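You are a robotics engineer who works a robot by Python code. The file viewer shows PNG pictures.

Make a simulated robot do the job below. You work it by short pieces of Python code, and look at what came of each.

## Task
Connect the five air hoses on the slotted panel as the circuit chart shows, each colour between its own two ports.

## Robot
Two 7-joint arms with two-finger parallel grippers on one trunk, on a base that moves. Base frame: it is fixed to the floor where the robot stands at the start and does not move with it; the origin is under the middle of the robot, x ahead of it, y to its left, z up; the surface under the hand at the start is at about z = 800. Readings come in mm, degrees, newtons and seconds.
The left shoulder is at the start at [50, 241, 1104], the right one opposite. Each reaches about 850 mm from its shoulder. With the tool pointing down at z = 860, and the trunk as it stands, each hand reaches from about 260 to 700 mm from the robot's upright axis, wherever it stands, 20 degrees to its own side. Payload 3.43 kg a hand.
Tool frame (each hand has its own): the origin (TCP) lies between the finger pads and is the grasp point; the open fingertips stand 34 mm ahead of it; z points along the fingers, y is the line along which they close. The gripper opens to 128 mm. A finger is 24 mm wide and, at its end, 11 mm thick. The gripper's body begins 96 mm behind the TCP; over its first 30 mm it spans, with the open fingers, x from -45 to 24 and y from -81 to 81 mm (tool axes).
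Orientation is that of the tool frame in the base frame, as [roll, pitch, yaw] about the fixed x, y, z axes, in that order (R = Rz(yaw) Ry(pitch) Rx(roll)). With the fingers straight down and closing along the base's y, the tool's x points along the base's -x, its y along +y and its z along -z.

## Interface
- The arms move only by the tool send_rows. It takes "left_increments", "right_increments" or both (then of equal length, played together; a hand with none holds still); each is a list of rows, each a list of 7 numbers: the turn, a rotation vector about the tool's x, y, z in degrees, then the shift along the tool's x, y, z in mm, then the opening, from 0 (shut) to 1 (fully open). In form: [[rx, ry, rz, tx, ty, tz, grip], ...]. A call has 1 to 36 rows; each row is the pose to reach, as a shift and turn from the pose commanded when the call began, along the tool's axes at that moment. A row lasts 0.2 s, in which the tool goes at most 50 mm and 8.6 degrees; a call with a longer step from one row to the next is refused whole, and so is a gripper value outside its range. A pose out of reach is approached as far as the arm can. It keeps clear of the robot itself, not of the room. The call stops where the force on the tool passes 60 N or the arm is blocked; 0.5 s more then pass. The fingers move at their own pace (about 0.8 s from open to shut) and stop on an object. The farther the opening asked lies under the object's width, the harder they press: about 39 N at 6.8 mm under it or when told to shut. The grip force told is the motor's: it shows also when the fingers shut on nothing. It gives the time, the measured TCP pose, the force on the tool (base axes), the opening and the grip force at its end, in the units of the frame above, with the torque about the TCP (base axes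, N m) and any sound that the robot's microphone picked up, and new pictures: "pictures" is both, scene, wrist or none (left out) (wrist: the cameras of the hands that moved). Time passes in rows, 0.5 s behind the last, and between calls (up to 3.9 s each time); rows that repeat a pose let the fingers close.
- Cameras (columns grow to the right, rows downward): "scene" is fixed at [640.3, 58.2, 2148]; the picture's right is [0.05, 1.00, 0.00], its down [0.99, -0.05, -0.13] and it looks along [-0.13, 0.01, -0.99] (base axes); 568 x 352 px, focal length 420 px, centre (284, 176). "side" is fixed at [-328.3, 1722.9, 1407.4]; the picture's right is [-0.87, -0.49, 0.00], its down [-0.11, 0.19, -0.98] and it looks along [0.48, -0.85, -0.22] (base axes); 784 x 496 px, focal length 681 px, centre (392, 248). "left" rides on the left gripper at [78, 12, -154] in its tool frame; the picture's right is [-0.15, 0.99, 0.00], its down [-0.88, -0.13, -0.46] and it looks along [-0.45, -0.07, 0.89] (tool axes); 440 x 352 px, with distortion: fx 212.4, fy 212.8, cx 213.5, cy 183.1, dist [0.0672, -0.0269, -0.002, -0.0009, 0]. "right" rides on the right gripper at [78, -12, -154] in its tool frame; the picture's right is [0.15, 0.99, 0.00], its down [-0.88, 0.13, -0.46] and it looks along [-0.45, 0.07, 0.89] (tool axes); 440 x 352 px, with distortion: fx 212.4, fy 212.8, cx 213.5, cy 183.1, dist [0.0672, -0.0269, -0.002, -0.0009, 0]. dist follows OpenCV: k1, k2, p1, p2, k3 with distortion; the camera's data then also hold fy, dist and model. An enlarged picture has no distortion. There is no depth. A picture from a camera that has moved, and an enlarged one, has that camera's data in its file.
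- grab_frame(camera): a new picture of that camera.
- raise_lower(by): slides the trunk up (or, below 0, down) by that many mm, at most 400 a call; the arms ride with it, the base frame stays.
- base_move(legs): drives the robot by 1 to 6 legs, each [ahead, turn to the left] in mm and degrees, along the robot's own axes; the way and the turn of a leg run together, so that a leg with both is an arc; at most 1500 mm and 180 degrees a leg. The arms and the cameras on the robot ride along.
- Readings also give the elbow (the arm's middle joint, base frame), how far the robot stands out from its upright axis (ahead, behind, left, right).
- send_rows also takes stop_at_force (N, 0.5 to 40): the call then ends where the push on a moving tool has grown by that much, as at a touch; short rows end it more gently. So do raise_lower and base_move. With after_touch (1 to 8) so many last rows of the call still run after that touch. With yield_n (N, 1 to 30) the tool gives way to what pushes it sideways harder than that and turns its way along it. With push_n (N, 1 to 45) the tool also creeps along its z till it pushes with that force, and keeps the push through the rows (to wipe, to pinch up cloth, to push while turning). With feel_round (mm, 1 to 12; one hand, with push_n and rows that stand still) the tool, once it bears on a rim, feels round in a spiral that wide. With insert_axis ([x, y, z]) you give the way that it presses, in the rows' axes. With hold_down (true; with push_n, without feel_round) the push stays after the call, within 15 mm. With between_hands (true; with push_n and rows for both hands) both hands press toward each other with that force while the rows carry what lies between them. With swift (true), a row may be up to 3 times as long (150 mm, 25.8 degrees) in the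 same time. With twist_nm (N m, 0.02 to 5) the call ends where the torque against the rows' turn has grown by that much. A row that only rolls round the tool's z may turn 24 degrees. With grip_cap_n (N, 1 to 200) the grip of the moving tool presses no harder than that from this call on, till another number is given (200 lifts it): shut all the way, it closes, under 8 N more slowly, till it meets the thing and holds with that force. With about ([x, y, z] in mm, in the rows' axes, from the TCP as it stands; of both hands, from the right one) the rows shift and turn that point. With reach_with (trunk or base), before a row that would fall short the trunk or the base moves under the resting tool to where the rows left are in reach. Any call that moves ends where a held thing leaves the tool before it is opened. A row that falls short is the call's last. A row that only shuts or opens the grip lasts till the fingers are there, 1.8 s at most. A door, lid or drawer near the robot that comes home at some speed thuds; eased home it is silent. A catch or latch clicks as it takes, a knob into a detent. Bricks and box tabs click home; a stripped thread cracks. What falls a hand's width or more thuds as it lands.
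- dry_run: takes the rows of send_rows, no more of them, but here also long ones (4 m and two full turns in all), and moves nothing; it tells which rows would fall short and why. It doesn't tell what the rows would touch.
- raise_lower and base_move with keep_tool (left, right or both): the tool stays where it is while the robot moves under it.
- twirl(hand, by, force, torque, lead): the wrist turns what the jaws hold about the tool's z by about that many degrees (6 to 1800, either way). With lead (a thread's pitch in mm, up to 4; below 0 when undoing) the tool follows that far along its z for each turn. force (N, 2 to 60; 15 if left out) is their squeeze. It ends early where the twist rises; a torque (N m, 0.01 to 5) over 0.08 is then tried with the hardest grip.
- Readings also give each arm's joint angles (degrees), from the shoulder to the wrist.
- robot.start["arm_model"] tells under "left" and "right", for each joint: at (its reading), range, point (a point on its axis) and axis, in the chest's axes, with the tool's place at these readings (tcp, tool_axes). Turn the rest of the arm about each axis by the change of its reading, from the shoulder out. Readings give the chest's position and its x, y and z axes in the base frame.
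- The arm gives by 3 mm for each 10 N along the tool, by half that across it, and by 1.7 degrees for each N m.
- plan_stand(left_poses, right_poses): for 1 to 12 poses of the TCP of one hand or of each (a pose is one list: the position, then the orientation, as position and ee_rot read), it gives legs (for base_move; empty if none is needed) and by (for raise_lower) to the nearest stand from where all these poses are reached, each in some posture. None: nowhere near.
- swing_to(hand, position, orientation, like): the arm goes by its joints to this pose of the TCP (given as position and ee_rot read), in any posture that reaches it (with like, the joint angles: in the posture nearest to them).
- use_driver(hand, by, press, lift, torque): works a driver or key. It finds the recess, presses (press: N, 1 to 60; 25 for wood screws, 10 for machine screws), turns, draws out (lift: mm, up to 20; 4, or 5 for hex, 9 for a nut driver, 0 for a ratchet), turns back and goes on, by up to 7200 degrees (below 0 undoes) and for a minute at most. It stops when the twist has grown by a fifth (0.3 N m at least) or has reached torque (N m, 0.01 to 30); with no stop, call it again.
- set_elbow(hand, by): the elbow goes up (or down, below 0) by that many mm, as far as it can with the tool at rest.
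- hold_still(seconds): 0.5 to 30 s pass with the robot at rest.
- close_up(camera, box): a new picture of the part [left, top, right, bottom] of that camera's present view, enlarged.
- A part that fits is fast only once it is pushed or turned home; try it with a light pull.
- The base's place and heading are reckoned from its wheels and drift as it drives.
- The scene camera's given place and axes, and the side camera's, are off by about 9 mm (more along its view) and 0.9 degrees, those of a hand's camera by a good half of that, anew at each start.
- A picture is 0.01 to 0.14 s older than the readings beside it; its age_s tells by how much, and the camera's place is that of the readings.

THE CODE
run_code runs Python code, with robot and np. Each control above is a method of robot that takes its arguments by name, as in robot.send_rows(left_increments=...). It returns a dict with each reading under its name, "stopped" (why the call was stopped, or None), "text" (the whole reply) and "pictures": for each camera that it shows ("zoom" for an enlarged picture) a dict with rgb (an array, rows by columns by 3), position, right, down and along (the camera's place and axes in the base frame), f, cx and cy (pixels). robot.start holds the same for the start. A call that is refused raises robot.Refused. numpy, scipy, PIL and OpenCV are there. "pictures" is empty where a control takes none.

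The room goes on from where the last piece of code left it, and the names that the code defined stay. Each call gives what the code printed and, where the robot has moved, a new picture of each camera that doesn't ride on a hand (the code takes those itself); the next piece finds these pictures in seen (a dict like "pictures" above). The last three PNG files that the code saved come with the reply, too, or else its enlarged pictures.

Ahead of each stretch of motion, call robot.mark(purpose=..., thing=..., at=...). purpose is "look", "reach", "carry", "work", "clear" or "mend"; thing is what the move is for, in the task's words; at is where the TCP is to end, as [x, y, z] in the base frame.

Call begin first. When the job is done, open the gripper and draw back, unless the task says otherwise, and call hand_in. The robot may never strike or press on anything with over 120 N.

Request:
begin()

```text
The code runs in /workdir/runs/start0.
time: 0.0
left_position: [355.4, 261.8, 999.8]
left_ee_rot: [180.0, 0.0, -179.9]
left_contact_force: [-0.1, 0.0, 0.4]
left_torque: [0.0, -0.02, 0.01]
left_opening: 128.4
left_gripper_force: 0.1
left_joint angles: [-24.1, 128.9, 38.5, 121.7, 124.2, -78.7, 49.1]
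left_elbow: [147.0, 475.2, 1284.8]
right_position: [432.0, -80.0, 1000.6]
right_ee_rot: [180.0, 0.0, 179.9]
right_contact_force: [-0.1, 0.4, -0.6]
right_torque: [0.01, 0.04, -0.01]
right_opening: 128.0
right_gripper_force: 0.0
right_joint angles: [101.7, 24.9, -80.8, 96.4, -77.5, 102.7, -106.3]
right_elbow: [332.8, -353.9, 1166.2]
trunk travel left (down, up): [-275.0, 126.0]
robot x, y, heading: [-0.1, -0.7, 0.0]
stands out: [478.0, 280.0, 548.0, 415.0]
chest position: [-0.1, 0.3, 1104.6]
chest axes: [[1.0, 0.0, 0.0], [0.0, 1.0, 0.0], [0.0, 0.0, 1.0]]
at 0 s; pictures: scene, side
```

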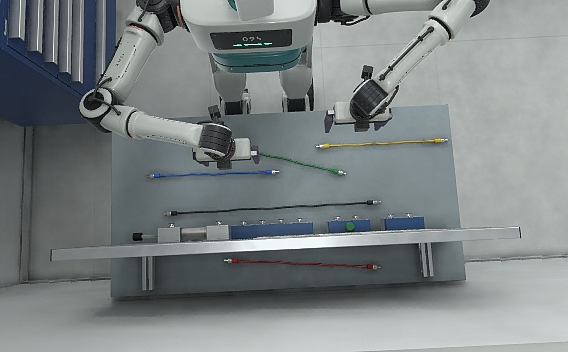

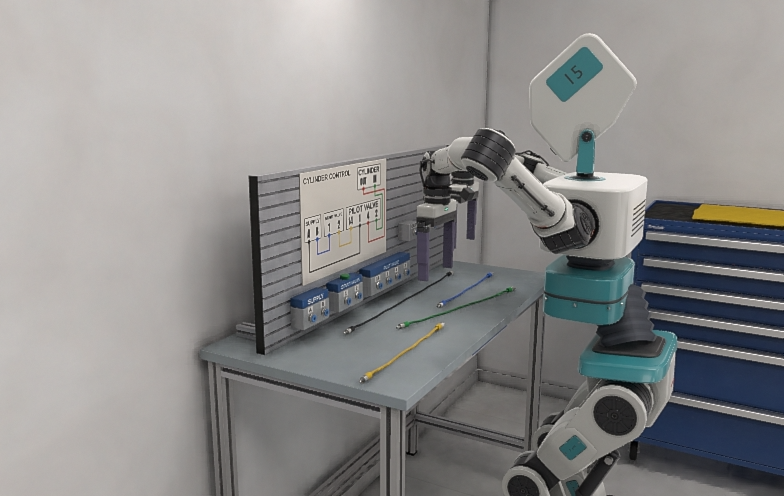

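```python
from PIL import Image
import cv2, json
print(robot.start.keys())
print(robot.start['arm_model'])
def save(p,name,scale=1):
    im=Image.fromarray(np.asarray(p['rgb']).astype(np.uint8))
    if scale!=1: im=im.resize((int(im.width*scale),int(im.height*scale)),Image.LANCZOS)
    im.save(name)
def info(p): return {k:v for k,v in p.items() if k!='rgb'}
z1=robot.close_up(camera='side',box=[285,150,405,290])['pictures']['zoom']
print(info(z1), z1['rgb'].shape)
z2=robot.close_up(camera='side',box=[280,210,440,340])['pictures']['zoom']
z3=robot.close_up(camera='scene',box=[110,120,470,300])['pictures']['zoom']
save(z1,'z1.png');save(z2,'z2.png');save(z3,'z3.png')
```

```text
dict_keys(['stopped', 'text', 'time', 'left_position', 'left_ee_rot', 'left_contact_force', 'left_torque', 'left_opening', 'left_gripper_force', 'left_joint angles', 'left_elbow', 'right_position', 'right_ee_rot', 'right_contact_force', 'right_torque', 'right_opening', 'right_gripper_force', 'right_joint angles', 'right_elbow', 'trunk travel left (down, up)', 'robot x, y, heading', 'stands out', 'chest position', 'chest axes', 'pictures', 'arm_model'])
{'left': {'at': [-24.09, 128.85, 38.46, 121.66, 124.24, -78.69, 49.06], 'range': [[-66.0, 170.0], [-23.0, 147.0], [-147.0, 147.0], [2.0, 144.0], [-164.0, 164.0], [-115.0, 115.0], [-172.0, 172.0]], 'point': [[50.0, 176.8, 0.0], [50.0, 241.2, 0.0], [73.8, 313.6, 53.3], [147.6, 474.8, 180.0], [223.2, 412.8, 172.2], [354.3, 261.7, 132.2], [354.3, 261.7, 77.2]], 'axis': [[0.0, -1.0, 0.0], [0.9129, 0.0, -0.4081], [-0.256, -0.7788, -0.5727], [0.3189, 0.4912, -0.8105], [-0.6423, 0.7409, 0.1962], [-0.7556, -0.6551, -0.0001], [0.0, -0.0002, 1.0]], 'slides': [False, False, False, False, False, False, False], 'tcp': [354.3, 261.7, -103.8], 'tool_axes': [[-1.0, 0.0002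, 0.0], [0.0002, 1.0, 0.0002], [0.0, 0.0002, -1.0]]}, 'right': {'at': [101.75, 24.92, -80.76, 96.38, -77.55, 102.7, -106.27], 'range': [[-66.0, 170.0], [-23.0, 147.0], [-147.0, 147.0], [2.0, 144.0], [-164.0, 164.0], [-115.0, 115.0], [-172.0, 172.0]], 'point': [[50.0, -176.7, 0.0], [50.0, -241.1, 0.0], [132.6, -280.3, 17.2], [332.7, -353.8, 62.1], [377.5, -270.3, 87.4], [433.3, -79.3, 132.2], [433.3, -79.3, 77.2]], 'axis': [[0.0, -1.0, 0.0], [0.2036, 0.0, -0.9791], [0.8879, -0.4213, 0.1846], [-0.2672, -0.1456, 0.9526], [0.2734, 0.9364, 0.2199], [-0.9599, 0.2803, 0.0], [0.0, 0.0001, -1.0]], 'slides': [False, False, False, False, False, False, False], 'tcp': [433.3, -79.3, -103.8], 'tool_axes': [[-1.0, 0.0002, 0.0], [0.0002, 1.0, 0.0001], [0.0, 0.0001, -1.0]]}}
{'position': array([-328.3, 1722.9, 1407.4]), 'right': array([-0.8721, -0.4893,  0.    ]), 'down': array([-0.108 ,  0.1926, -0.9753]), 'along': array([ 0.4772, -0.8506, -0.2208]), 'f': 2414.0, 'cx': 558.5, 'cy': 347.2, 'age_s': 0.068} (496, 784, 3)
at 0 s; pictures: z1.png, z2.png, z3.png
```

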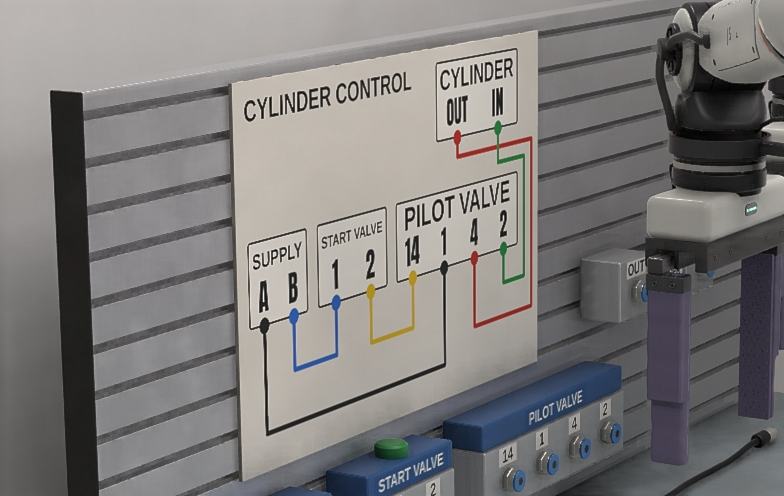

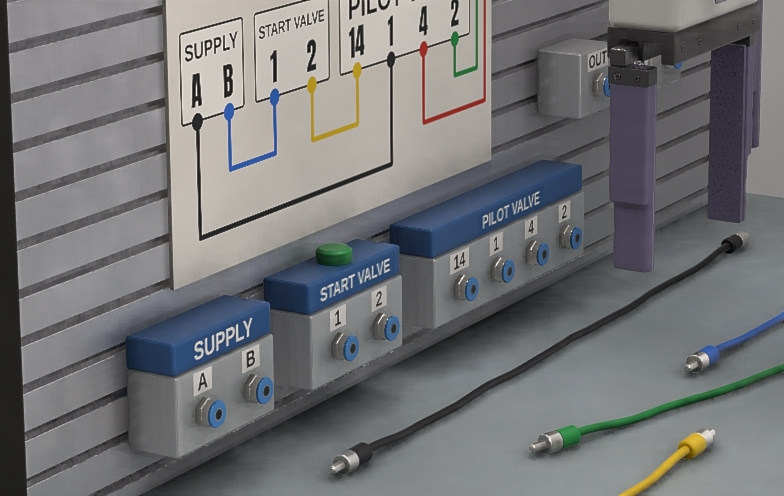

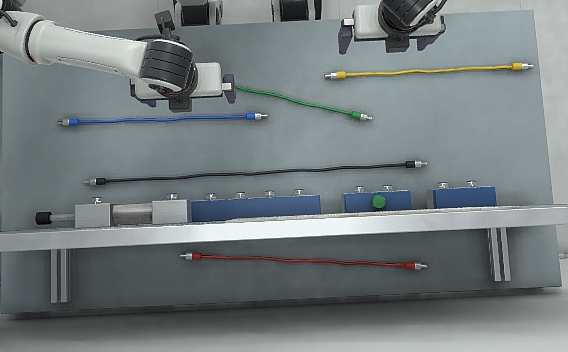

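```python
L=robot.grab_frame(camera='left')['pictures']['left']
R=robot.grab_frame(camera='right')['pictures']['right']
print(info(L));print(info(R))
save(L,'z1.png',2);save(R,'z2.png',2)
S=robot.close_up(camera='side',box=[190,140,560,420])['pictures']['zoom']
save(S,'z3.png',1.5)
print(info(S))
```

```text
{'position': array([ 278.1,  273.2, 1153.7]), 'right': array([0.1474, 0.9891, 0.0031]), 'down': array([ 0.8799, -0.1326,  0.4563]), 'along': array([ 0.4517, -0.0646, -0.8898]), 'f': 212.4, 'cx': 213.5, 'cy': 183.1, 'fy': 212.8, 'dist': array([ 0.0672, -0.0269, -0.002 , -0.0009,  0.    ]), 'model': 'radial', 'age_s': 0.041}
{'position': array([ 356.1,  -90.5, 1155. ]), 'right': array([-1.461e-01,  9.892e-01, -1.000e-04]), 'down': array([0.881 , 0.1302, 0.4547]), 'along': array([ 0.4499,  0.0663, -0.8906]), 'f': 212.4, 'cx': 213.5, 'cy': 183.1, 'fy': 212.8, 'dist': array([ 0.0672, -0.0269, -0.002 , -0.0009,  0.    ]), 'model': 'radial', 'age_s': 0.029}
{'position': array([-328.3, 1722.9, 1407.4]), 'right': array([-0.8721, -0.4893,  0.    ]), 'down': array([-0.108 ,  0.1926, -0.9753]), 'along': array([ 0.4772, -0.8506, -0.2208]), 'f': 1207.0, 'cx': 422.1, 'cy': 191.3, 'age_s': 0.068}
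at 0 s; pictures: z1.png, z2.png, z3.png
```

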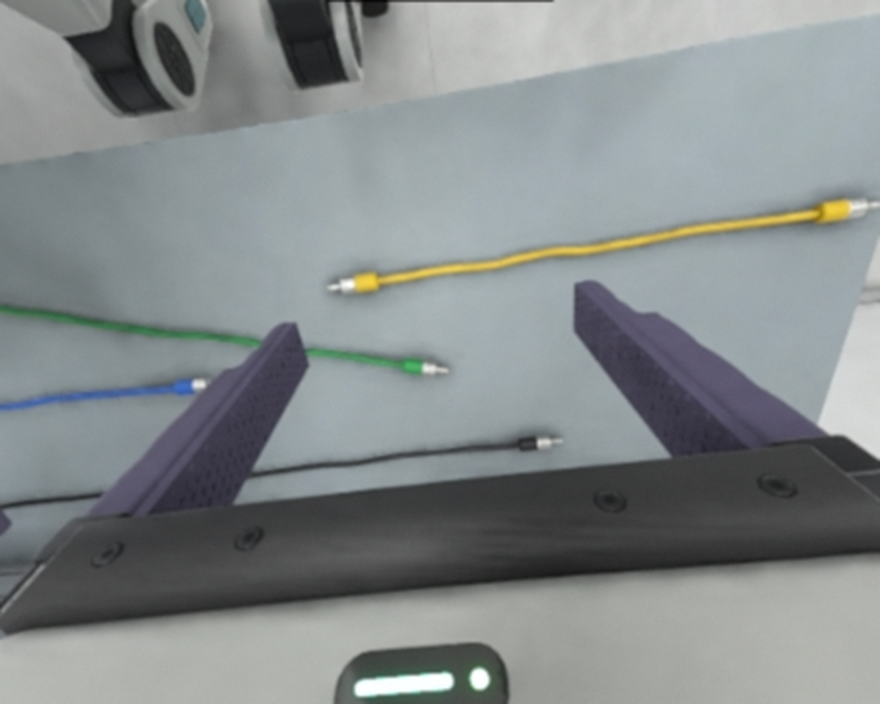

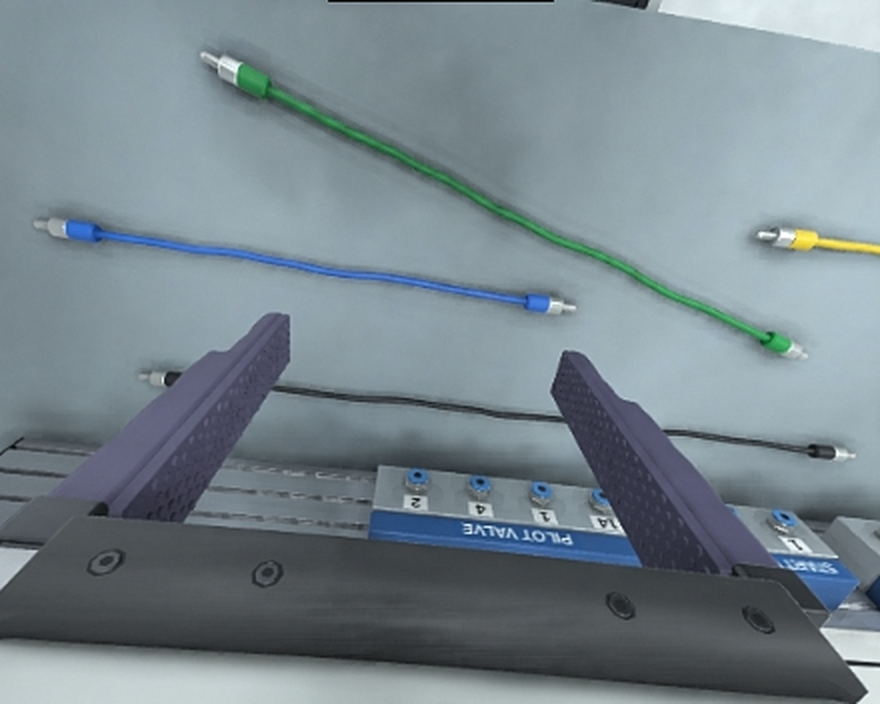

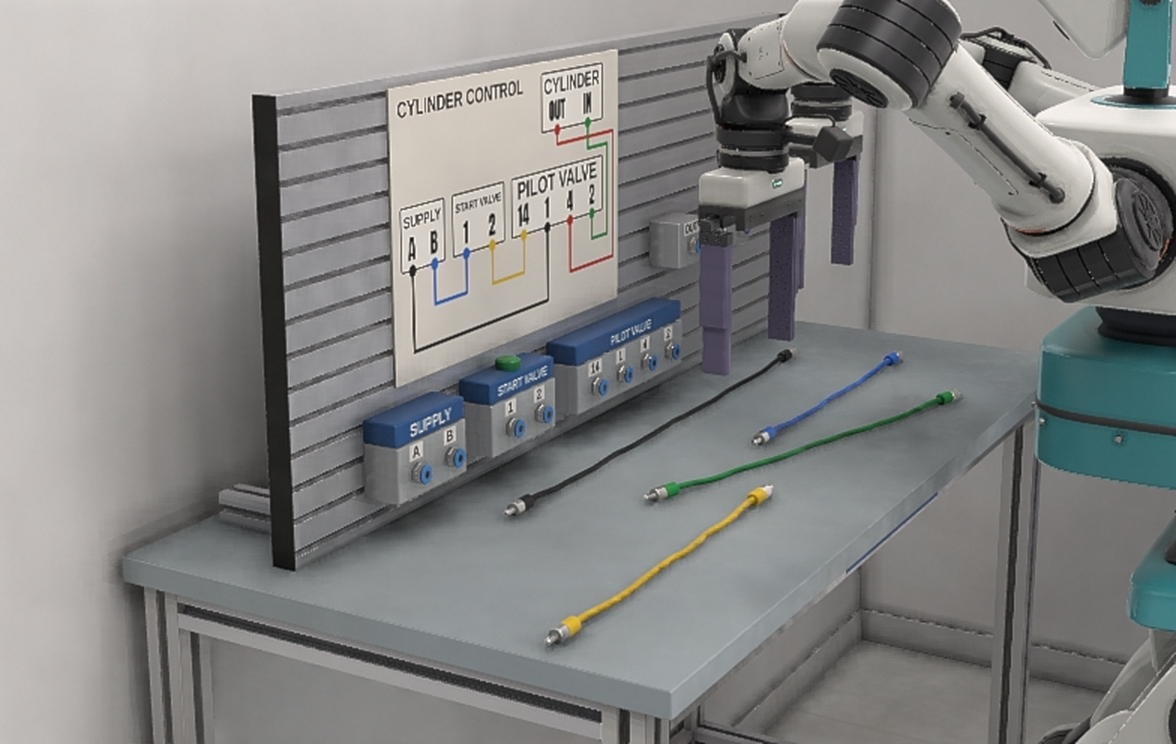

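```python
from scipy.spatial.transform import Rotation as Rot
def ray(p,u,v):
    if 'dist' in p and p.get('dist') is not None and np.any(np.asarray(p['dist'])!=0):
        K=np.array([[p['f'],0,p['cx']],[0,p.get('fy',p['f']),p['cy']],[0,0,1]])
        xy=cv2.undistortPoints(np.array([[[u,v]]],float),K,np.asarray(p['dist'],float))[0,0]
    else: xy=np.array([(u-p['cx'])/p['f'],(v-p['cy'])/p.get('fy',p['f'])])
    d=np.asarray(p['right'])*xy[0]+np.asarray(p['down'])*xy[1]+np.asarray(p['along'])
    return np.asarray(p['position'],float), d/np.linalg.norm(d)
def onplane(p,u,v,z,ax=2):
    o,d=ray(p,u,v); return o+d*(z-o[ax])/d[ax]
def proj(p,X):
    X=np.atleast_2d(X)-np.asarray(p['position'])
    c=np.stack([X@p['right'],X@p['down'],X@p['along']],1)
    K=np.array([[p['f'],0,p['cx']],[0,p.get('fy',p['f']),p['cy']],[0,0,1]])
    d=np.asarray(p['dist'],float) if p.get('dist') is not None else np.zeros(5)
    return cv2.projectPoints(c.reshape(-1,1,3),np.zeros(3),np.zeros(3),K,d)[0].reshape(-1,2)
def tri(obs):
    A=np.zeros((3,3));b=np.zeros(3);rs=[]
    for p,u,v in obs:
        o,d=ray(p,u,v);M=np.eye(3)-np.outer(d,d);A+=M;b+=M@o;rs.append((o,M))
    X=np.linalg.solve(A,b)
    return X,[round(float(np.linalg.norm(M@(X-o))),1) for o,M in rs]
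np.set_printoptions(precision=1,suppress=True,linewidth=150)
def cu(cam,box):
    return robot.close_up(camera=cam,box=box)['pictures']['zoom']
sc0=robot.start['pictures']['scene'];sd0=robot.start['pictures']['side']
print(info(sc0),info(sd0))
A1=cu('scene',[120,185,240,260]);A2=cu('scene',[220,195,340,270]);A3=cu('scene',[320,190,440,265])
for i,a in enumerate([A1,A2,A3]): save(a,f'z{i+1}.png',2);print(info(a),a['rgb'].shape)
```

```text
{'position': array([ 640.3,   58.2, 2148. ]), 'right': array([0.1, 1. , 0. ]), 'down': array([ 1. , -0.1, -0.1]), 'along': array([-0.1,  0. , -1. ]), 'f': 420.2, 'cx': 284.0, 'cy': 176.0, 'age_s': 0.07} {'position': array([-328.3, 1722.9, 1407.4]), 'right': array([-0.9, -0.5,  0. ]), 'down': array([-0.1,  0.2, -1. ]), 'along': array([ 0.5, -0.9, -0.2]), 'f': 681.4, 'cx': 392.0, 'cy': 248.0, 'age_s': 0.068}
{'position': array([ 640.3,   58.2, 2148. ]), 'right': array([0.1, 1. , 0. ]), 'down': array([ 1. , -0.1, -0.1]), 'along': array([-0.1,  0. , -1. ]), 'f': 1972.0, 'cx': 772.1, 'cy': -42.2, 'age_s': 0.07} (352, 568, 3)
{'position': array([ 640.3,   58.2, 2148. ]), 'right': array([0.1, 1. , 0. ]), 'down': array([ 1. , -0.1, -0.1]), 'along': array([-0.1,  0. , -1. ]), 'f': 1972.0, 'cx': 302.8, 'cy': -89.2, 'age_s': 0.07} (352, 568, 3)
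{'position': array([ 640.3,   58.2, 2148. ]), 'right': array([0.1, 1. , 0. ]), 'down': array([ 1. , -0.1, -0.1]), 'along': array([-0.1,  0. , -1. ]), 'f': 1972.0, 'cx': -166.6, 'cy': -65.7, 'age_s': 0.07} (352, 568, 3)
at 0 s; pictures: z1.png, z2.png, z3.png
```

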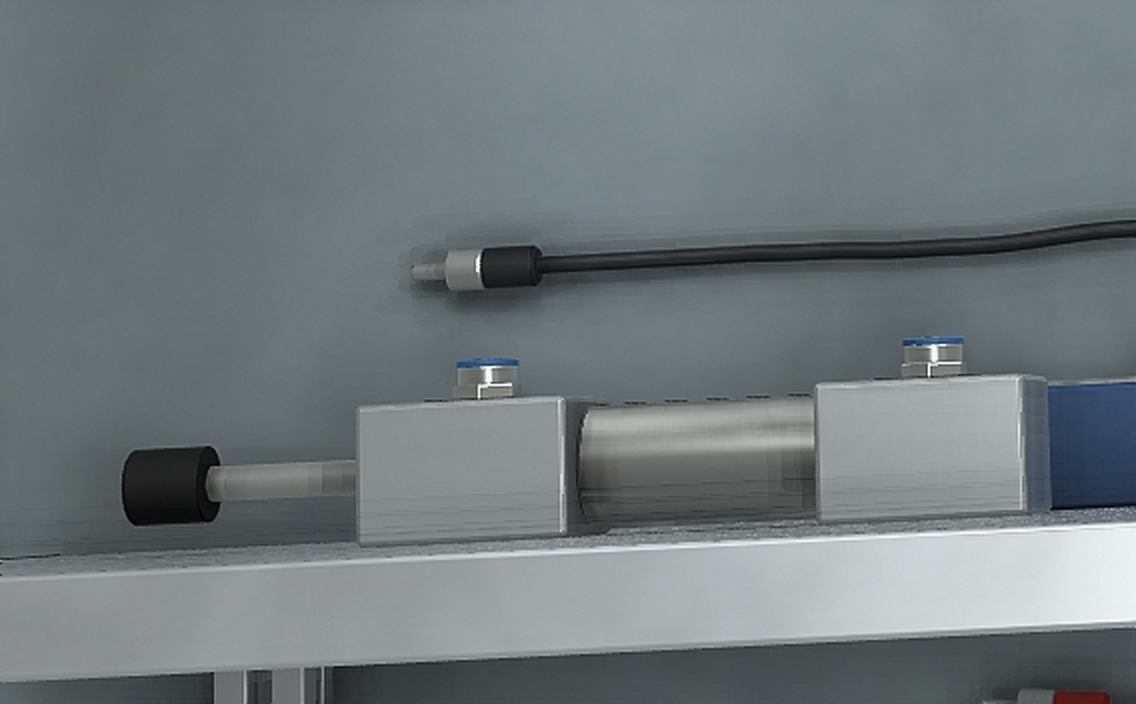

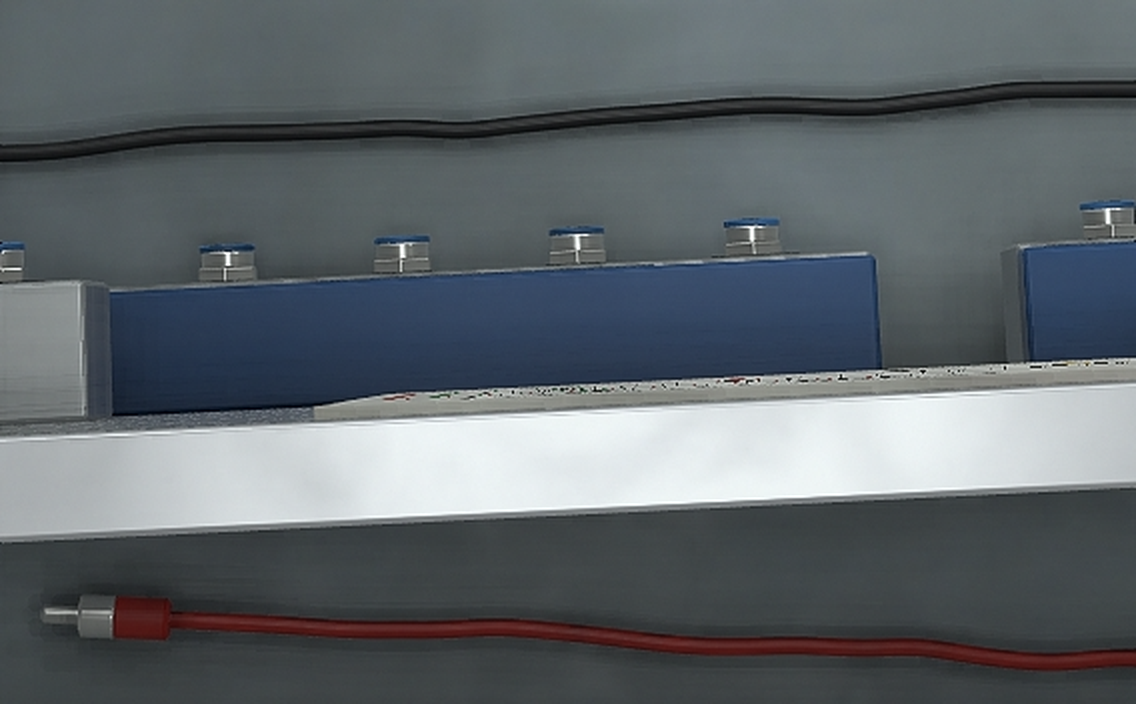

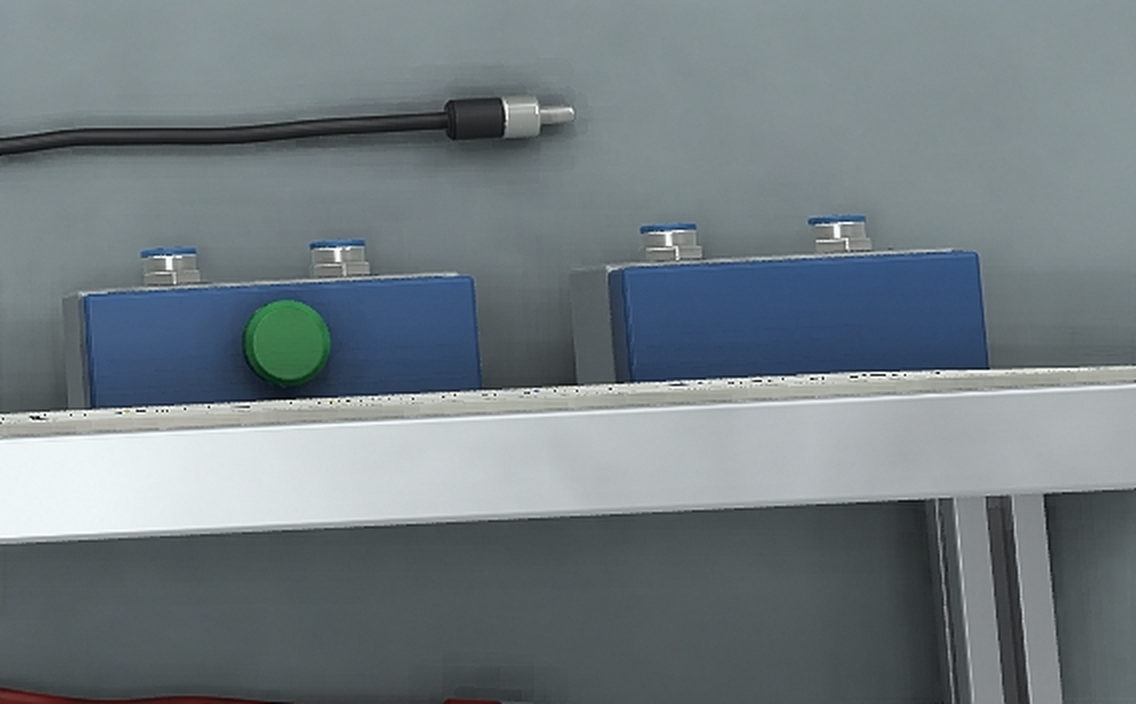

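```python
np.set_printoptions(precision=1,suppress=True,linewidth=150)
# rough points
Lp=lambda u,v:(L,u/2,v/2)
Rp=lambda u,v:(R,u/2,v/2)
Sp=lambda u,v:(S,u/1.5,v/1.5)
Z2=lambda u,v:(z2,u,v)
Z3=lambda u,v:(z3,u,v)
pts={
'yelR':[Lp(366,283),Rp(803,240),Sp(759,495),Z3(341,75)],
'yelL':[Lp(833,211),Sp(571,626),Z3(516,67)],
'grnL':[Lp(412,367),Rp(776,343),Sp(672,490),Z3(356,115)],
'grnR':[Rp(253,82),Sp(943,398)],
'bluL':[Lp(184,387),Rp(537,303),Sp(771,434),Z3(251,116)],
'bluR':[Rp(83,232),Sp(890,360),Z3(74,122)],
'blkL':[Lp(528,444),Rp(822,452),Sp(528,501),(A3,475/2,118/2)],
'blkR':[Sp(784,356),(A1,510/2,266/2)],
'P2':[Rp(417,477),Z2(575,238),(A2,226/2,244/2)],
'P4':[Rp(480,484),Z2(542,255),(A2,401/2,236/2)],
'P1':[Rp(542,491),Z2(508,272),(A2,576/2,228/2)],
'P14':[Z2(471,289),(A2,751/2,219/2)],
'S2':[Z2(392,328),(A3,168/2,249/2)],
'S1':[Z2(350,349),(A3,337/2,241/2),Rp(784,519)],
'B':[Z2(264,391),(A3,668/2,225/2)],
'A':[Z2(217,414),(A3,836/2,216/2)],
'panelTopFrontL':[Sp(277,95),(sc0,519,227)],
'tableNearL':[Sp(671,695),(sc0,448,105)],
'tableFarL':[Sp(124,560),(sc0,466,280)],
}
for k,o in pts.items(): print(k,*tri(o))
for nm,uv in dict(redR=(234,261),redL=(369,267),tabFarR=(111,298),wall1=(30,310),).items(): print(nm,onplane(sc0,*uv,807))
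```

```text
yelR [376.8 207.1 816.4] [9.6, 7.0, 8.0, 1.3]
yelL [375.1 564.3 818.3] [7.5, 4.9, 3.3]
grnL [459.9 231.9 814.3] [10.0, 6.2, 8.1, 1.4]
grnR [ 340.9 -204.9  821.6] [2.1, 2.1]
bluL [451.4  20.3 814.9] [12.5, 6.2, 8.5, 0.7]
bluR [ 451.9 -332.5  823.2] [1.2, 6.2, 7.0]
blkL [563.7 333.3 814.3] [10.6, 5.3, 9.3, 2.7]
blkR [ 573.2 -281.7  824.1] [6.0, 6.0]
P2 [608.6 -60.8 873.2] [3.2, 7.1, 4.5]
P4 [608.8  -5.  872.2] [3.1, 6.6, 4.2]
P1 [608.7  50.7 871.7] [3.2, 6.0, 3.8]
P14 [608.9 109.  874.9] [4.4, 4.4]
S2 [608.3 223.1 874.6] [3.4, 3.4]
S1 [609.2 275.1 869.3] [5.6, 3.9, 4.9]
B [608.  384.1 873.9] [2.4, 2.4]
A [607.5 438.1 874. ] [1.9, 1.9]
panelTopFrontL [ 657.7  566.2 1232.2] [0.3, 0.3]
tableNearL [259.2 616.7 811.3] [0.6, 0.6]
tableFarL [818.9 614.1 811. ] [1.8, 1.8]
redR [ 725.6 -103.2  807. ]
redL [765.7 318.1 807. ]
tabFarR [ 818.7 -488.1  807. ]
wall1 [ 842.  -737.9  807. ]
at 0 s; pictures: none, as the robot has not moved
```

```python
def pose(r,h):
    return np.array(r[h+'_position'],float), Rot.from_euler('xyz',r[h+'_ee_rot'],degrees=True).as_matrix()
st=robot.start
def grid(ims,cols=2):
    h=max(i.shape[0] for i in ims);w=max(i.shape[1] for i in ims)
    rows=(len(ims)+cols-1)//cols
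    out=np.zeros((rows*h,cols*w,3),np.uint8)
    for k,i in enumerate(ims):
        out[(k//cols)*h:(k//cols)*h+i.shape[0],(k%cols)*w:(k%cols)*w+i.shape[1]]=i
    return out
Rf1=cu('right',[100,140,175,200]);Rf2=cu('right',[255,160,330,220])
Lf1=cu('left',[105,145,180,205]);Lf2=cu('left',[265,125,340,185])
def marks(p,X,scale=2):
    im=cv2.resize(np.asarray(p['rgb']).astype(np.uint8),None,fx=scale,fy=scale,interpolation=cv2.INTER_CUBIC)
    for u,v in proj(p,X):
        cv2.circle(im,(int(round((u)*scale)),int(round((v)*scale))),3,(255,0,0),-1)
    return im
def fingers(h,r):
    p,Rm=pose(r,h);o=r[h+'_opening']/2
    return np.array([p+Rm@np.array([sx*12,sy*(o+t),34]) for sx in(-1,1) for sy in(-1,1) for t in (0,11)])
Image.fromarray(grid([marks(Rf1,fingers('right',st)),marks(Rf2,fingers('right',st))])).save('z1.png')
Image.fromarray(grid([marks(Lf1,fingers('left',st)),marks(Lf2,fingers('left',st))])).save('z2.png')
for p in (Rf1,Rf2,Lf1,Lf2): print({k:(np.round(v,4).tolist() if not isinstance(v,str) else v) for k,v in info(p).items()})
```

```text
{'position': [356.1, -90.5, 1155.0], 'right': [-0.1461, 0.9892, -0.0001], 'down': [0.881, 0.1302, 0.4547], 'along': [0.4499, 0.0663, -0.8906], 'f': 1250.5, 'cx': 660.6, 'cy': 251.4, 'age_s': 0.029}
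{'position': [356.1, -90.5, 1155.0], 'right': [-0.1461, 0.9892, -0.0001], 'down': [0.881, 0.1302, 0.4547], 'along': [0.4499, 0.0663, -0.8906], 'f': 1247.1, 'cx': -238.2, 'cy': 134.9, 'age_s': 0.029}
{'position': [278.1, 273.2, 1153.7], 'right': [0.1474, 0.9891, 0.0031], 'down': [0.8799, -0.1326, 0.4563], 'along': [0.4517, -0.0646, -0.8898], 'f': 1248.8, 'cx': 631.4, 'cy': 222.4, 'age_s': 0.041}
{'position': [278.1, 273.2, 1153.7], 'right': [0.1474, 0.9891, 0.0031], 'down': [0.8799, -0.1326, 0.4563], 'along': [0.4517, -0.0646, -0.8898], 'f': 1253.9, 'cx': -297.7, 'cy': 338.8, 'age_s': 0.041}
at 0 s; pictures: z1.png, z2.png
```

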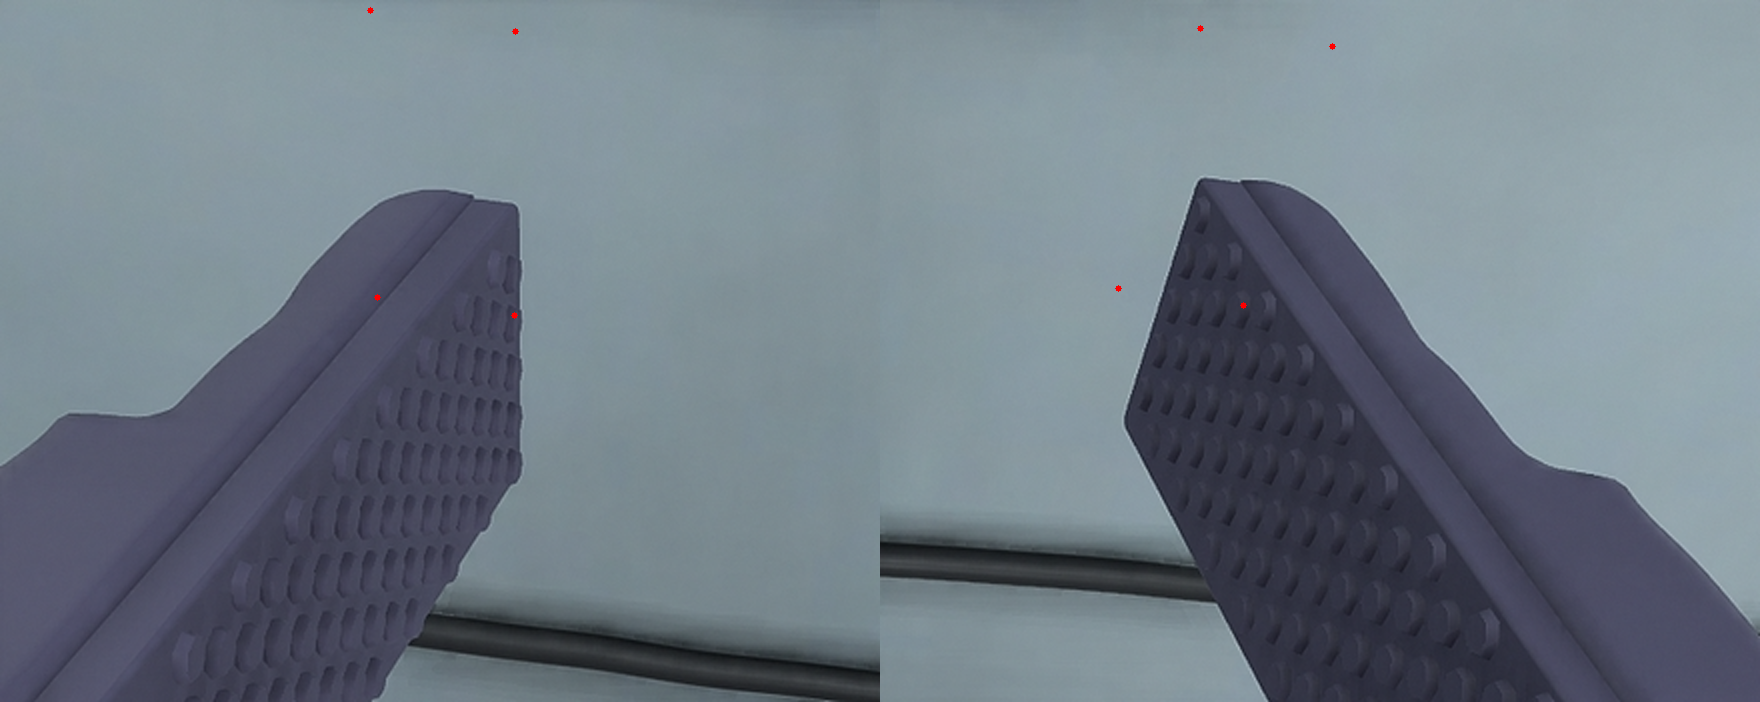

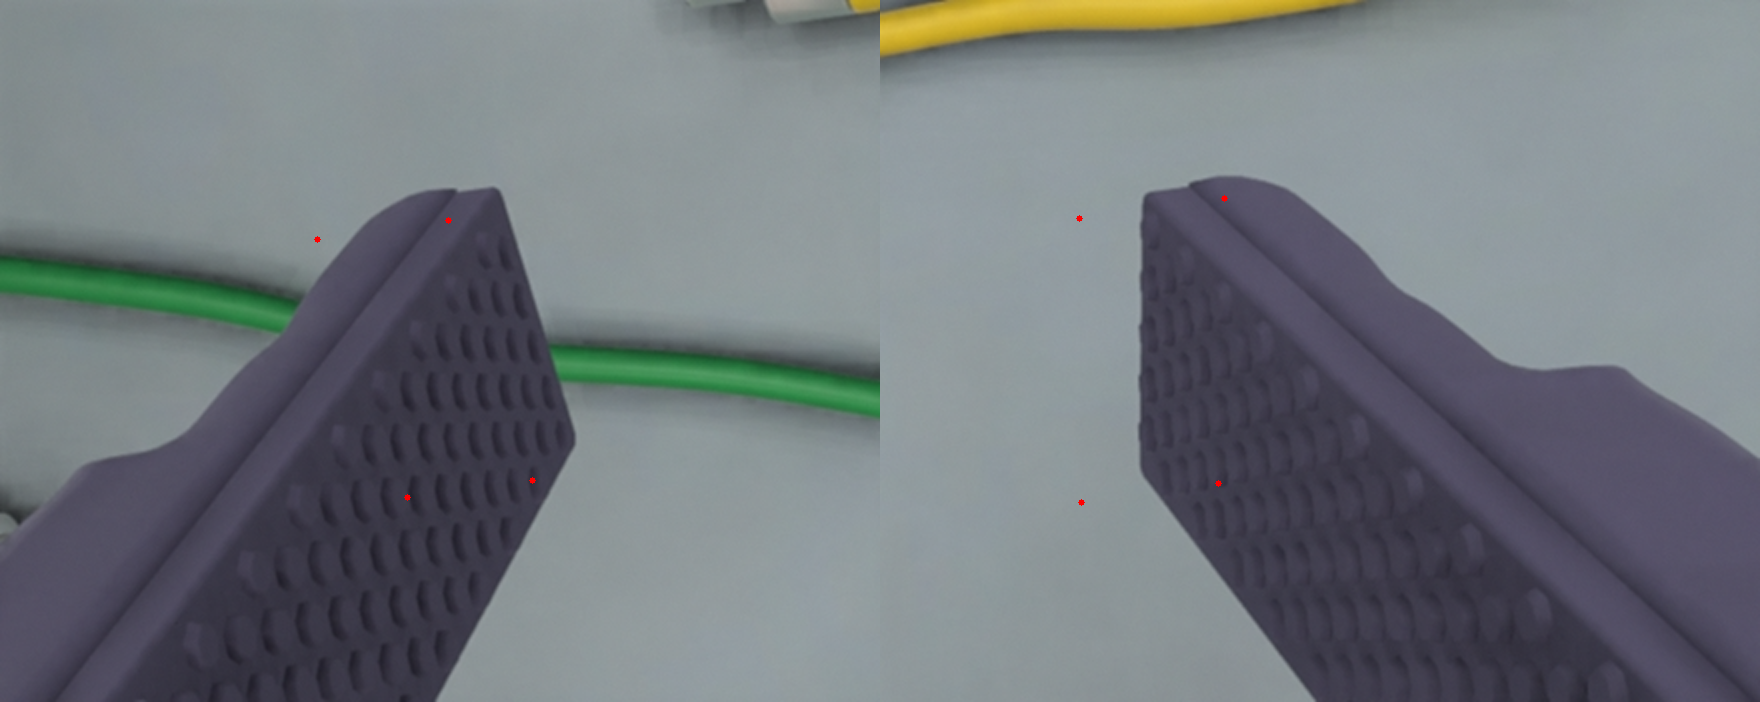

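```python
B1=cu('scene',[345,205,545,325]);B2=cu('side',[130,280,330,410]);B3=cu('side',[100,100,784,496])
save(B1,'z1.png',2.5);save(B2,'z2.png',2);
B4=cu('scene',[0,190,200,320]);save(B4,'z3.png',2.5)
```

```text
at 0 s; pictures: z1.png, z2.png, z3.png
```

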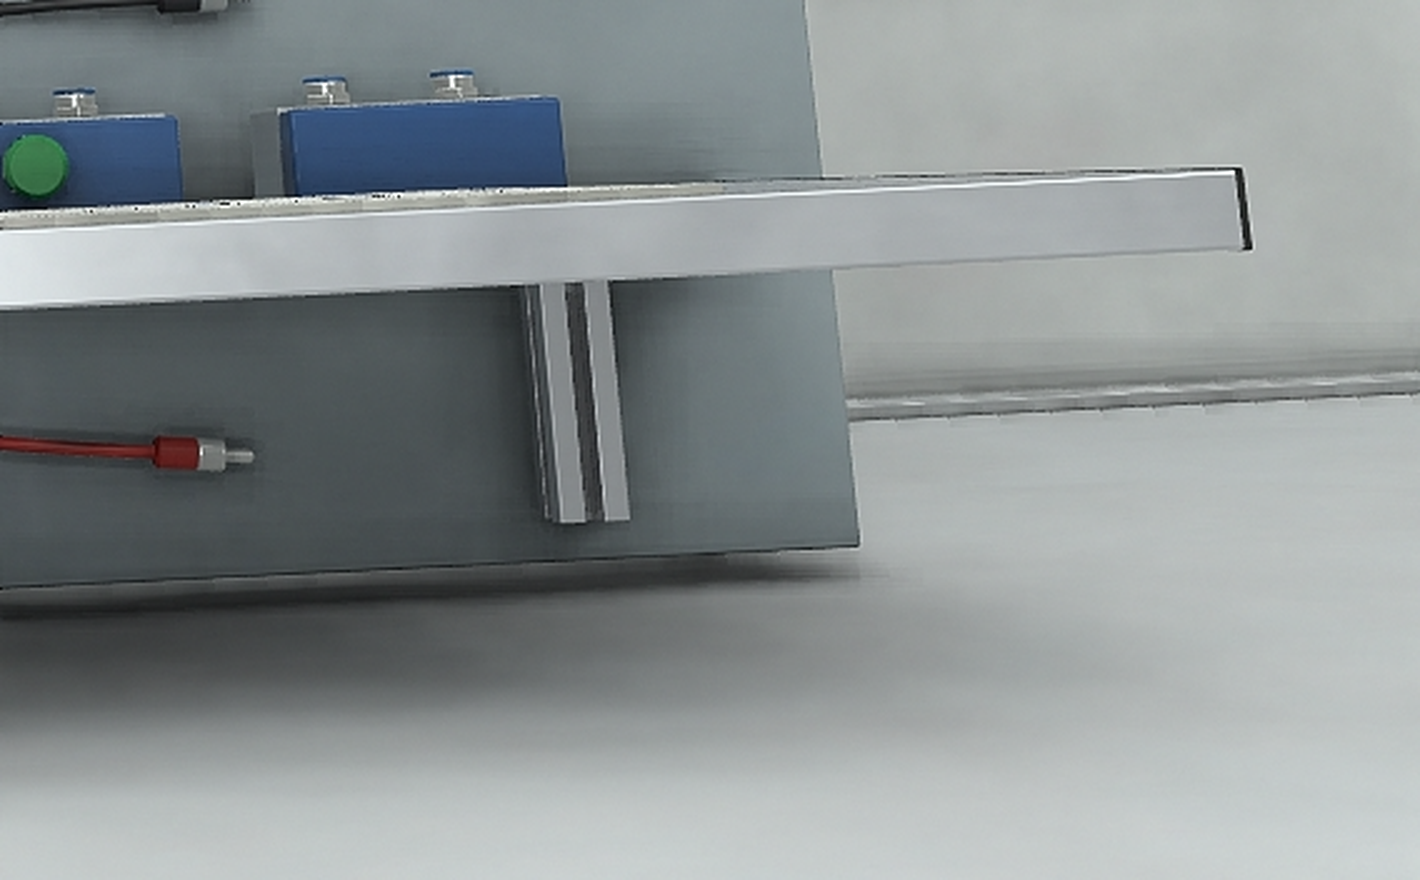

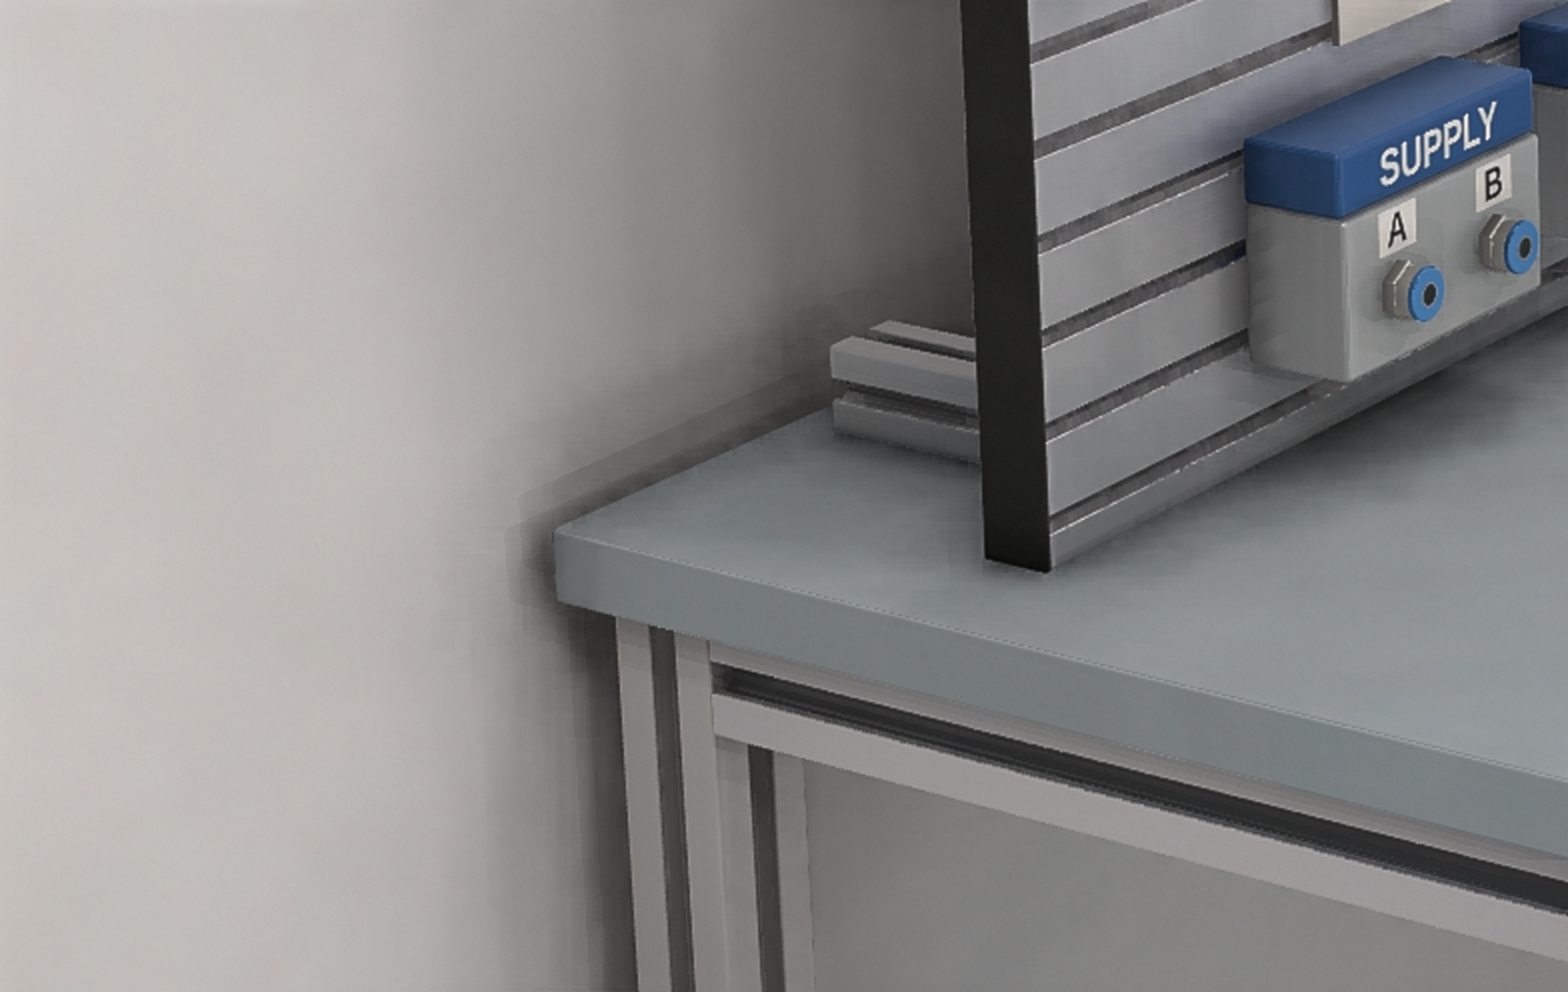

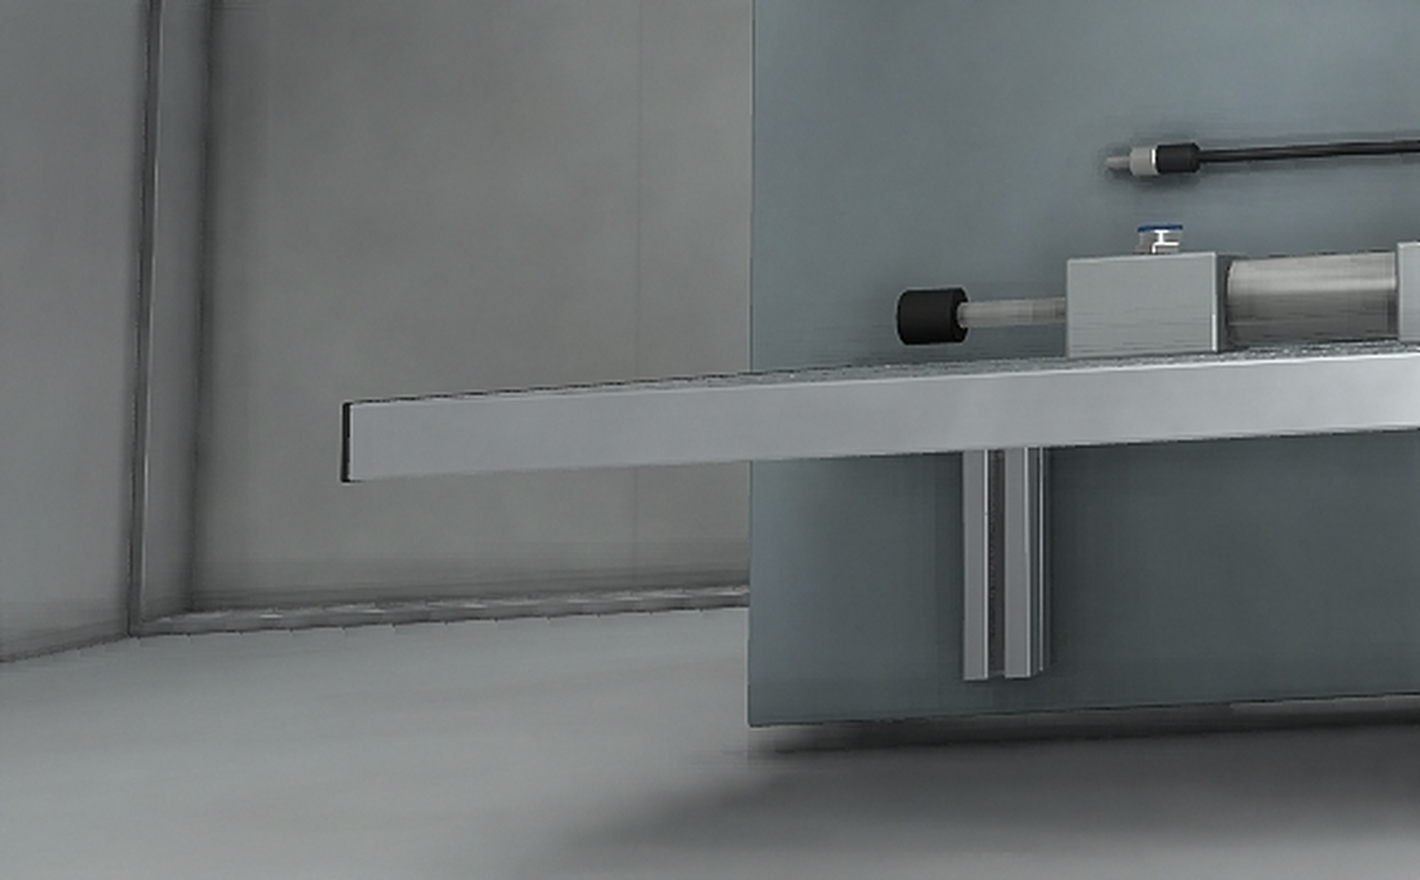

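```python
b1=lambda u,v:(B1,u/2.5,v/2.5); b2=lambda u,v:(B2,u/2,v/2); b4=lambda u,v:(B4,u/2.5,v/2.5)
print('skirt foot',onplane(*b1(1100,385),0),onplane(*b4(500,596),0))
for z in (60,80,100): print('skirt top',z,onplane(*b1(1100,408),z),onplane(*b4(500,618),z))
print('table far corner',tri([b1(859,545),b2(556,530)]))
print('foot top far L',tri([b1(630,520),b2(831,347)]))
print('panel top corners',onplane(*b1(1241,168),1232),onplane(*b1(1252,249),1232),onplane(*b4(343,403),1232),onplane(*b4(342,482),1232))
print('red L',onplane(*b1(253,456),818),onplane(*b1(197,453),818),onplane(*b1(155,452),818))
print('panel bottom',onplane(*b2(1049,572),811),onplane(*b2(985,560),811))
C1=cu('scene',[310,55,420,145]);C2=cu('side',[395,135,505,295]);C3=cu('scene',[170,95,280,180])
save(C1,'z1.png',2);save(C2,'z2.png',2);save(C3,'z3.png',2)
```

```text
skirt foot [ 827.  1135.7    0. ] [  819.6 -1002.5     0. ]
skirt top 60 [ 837.2 1103.8   60. ] [ 830.  -972.6   60. ]
skirt top 80 [ 835.3 1093.7   80. ] [ 828.2 -962.7   80. ]
skirt top 100 [ 833.5 1083.7  100. ] [ 826.4 -952.9  100. ]
table far corner (array([818.7, 613.6, 813.9]), [0.8, 0.8])
foot top far L (array([800. , 505.2, 843.9]), [0.3, 0.3])
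panel top corners [ 657.3  568.3 1232. ] [ 681.8  568.6 1232. ] [ 654.2 -444.7 1232. ] [ 678.9 -444.5 1232. ]
red L [767.3 352.  818. ] [764.8 327.6 818. ] [763.4 309.3 818. ]
panel bottom [665.7 560.1 811. ] [689.3 562.1 811. ]
at 0 s; pictures: z1.png, z2.png, z3.png
```

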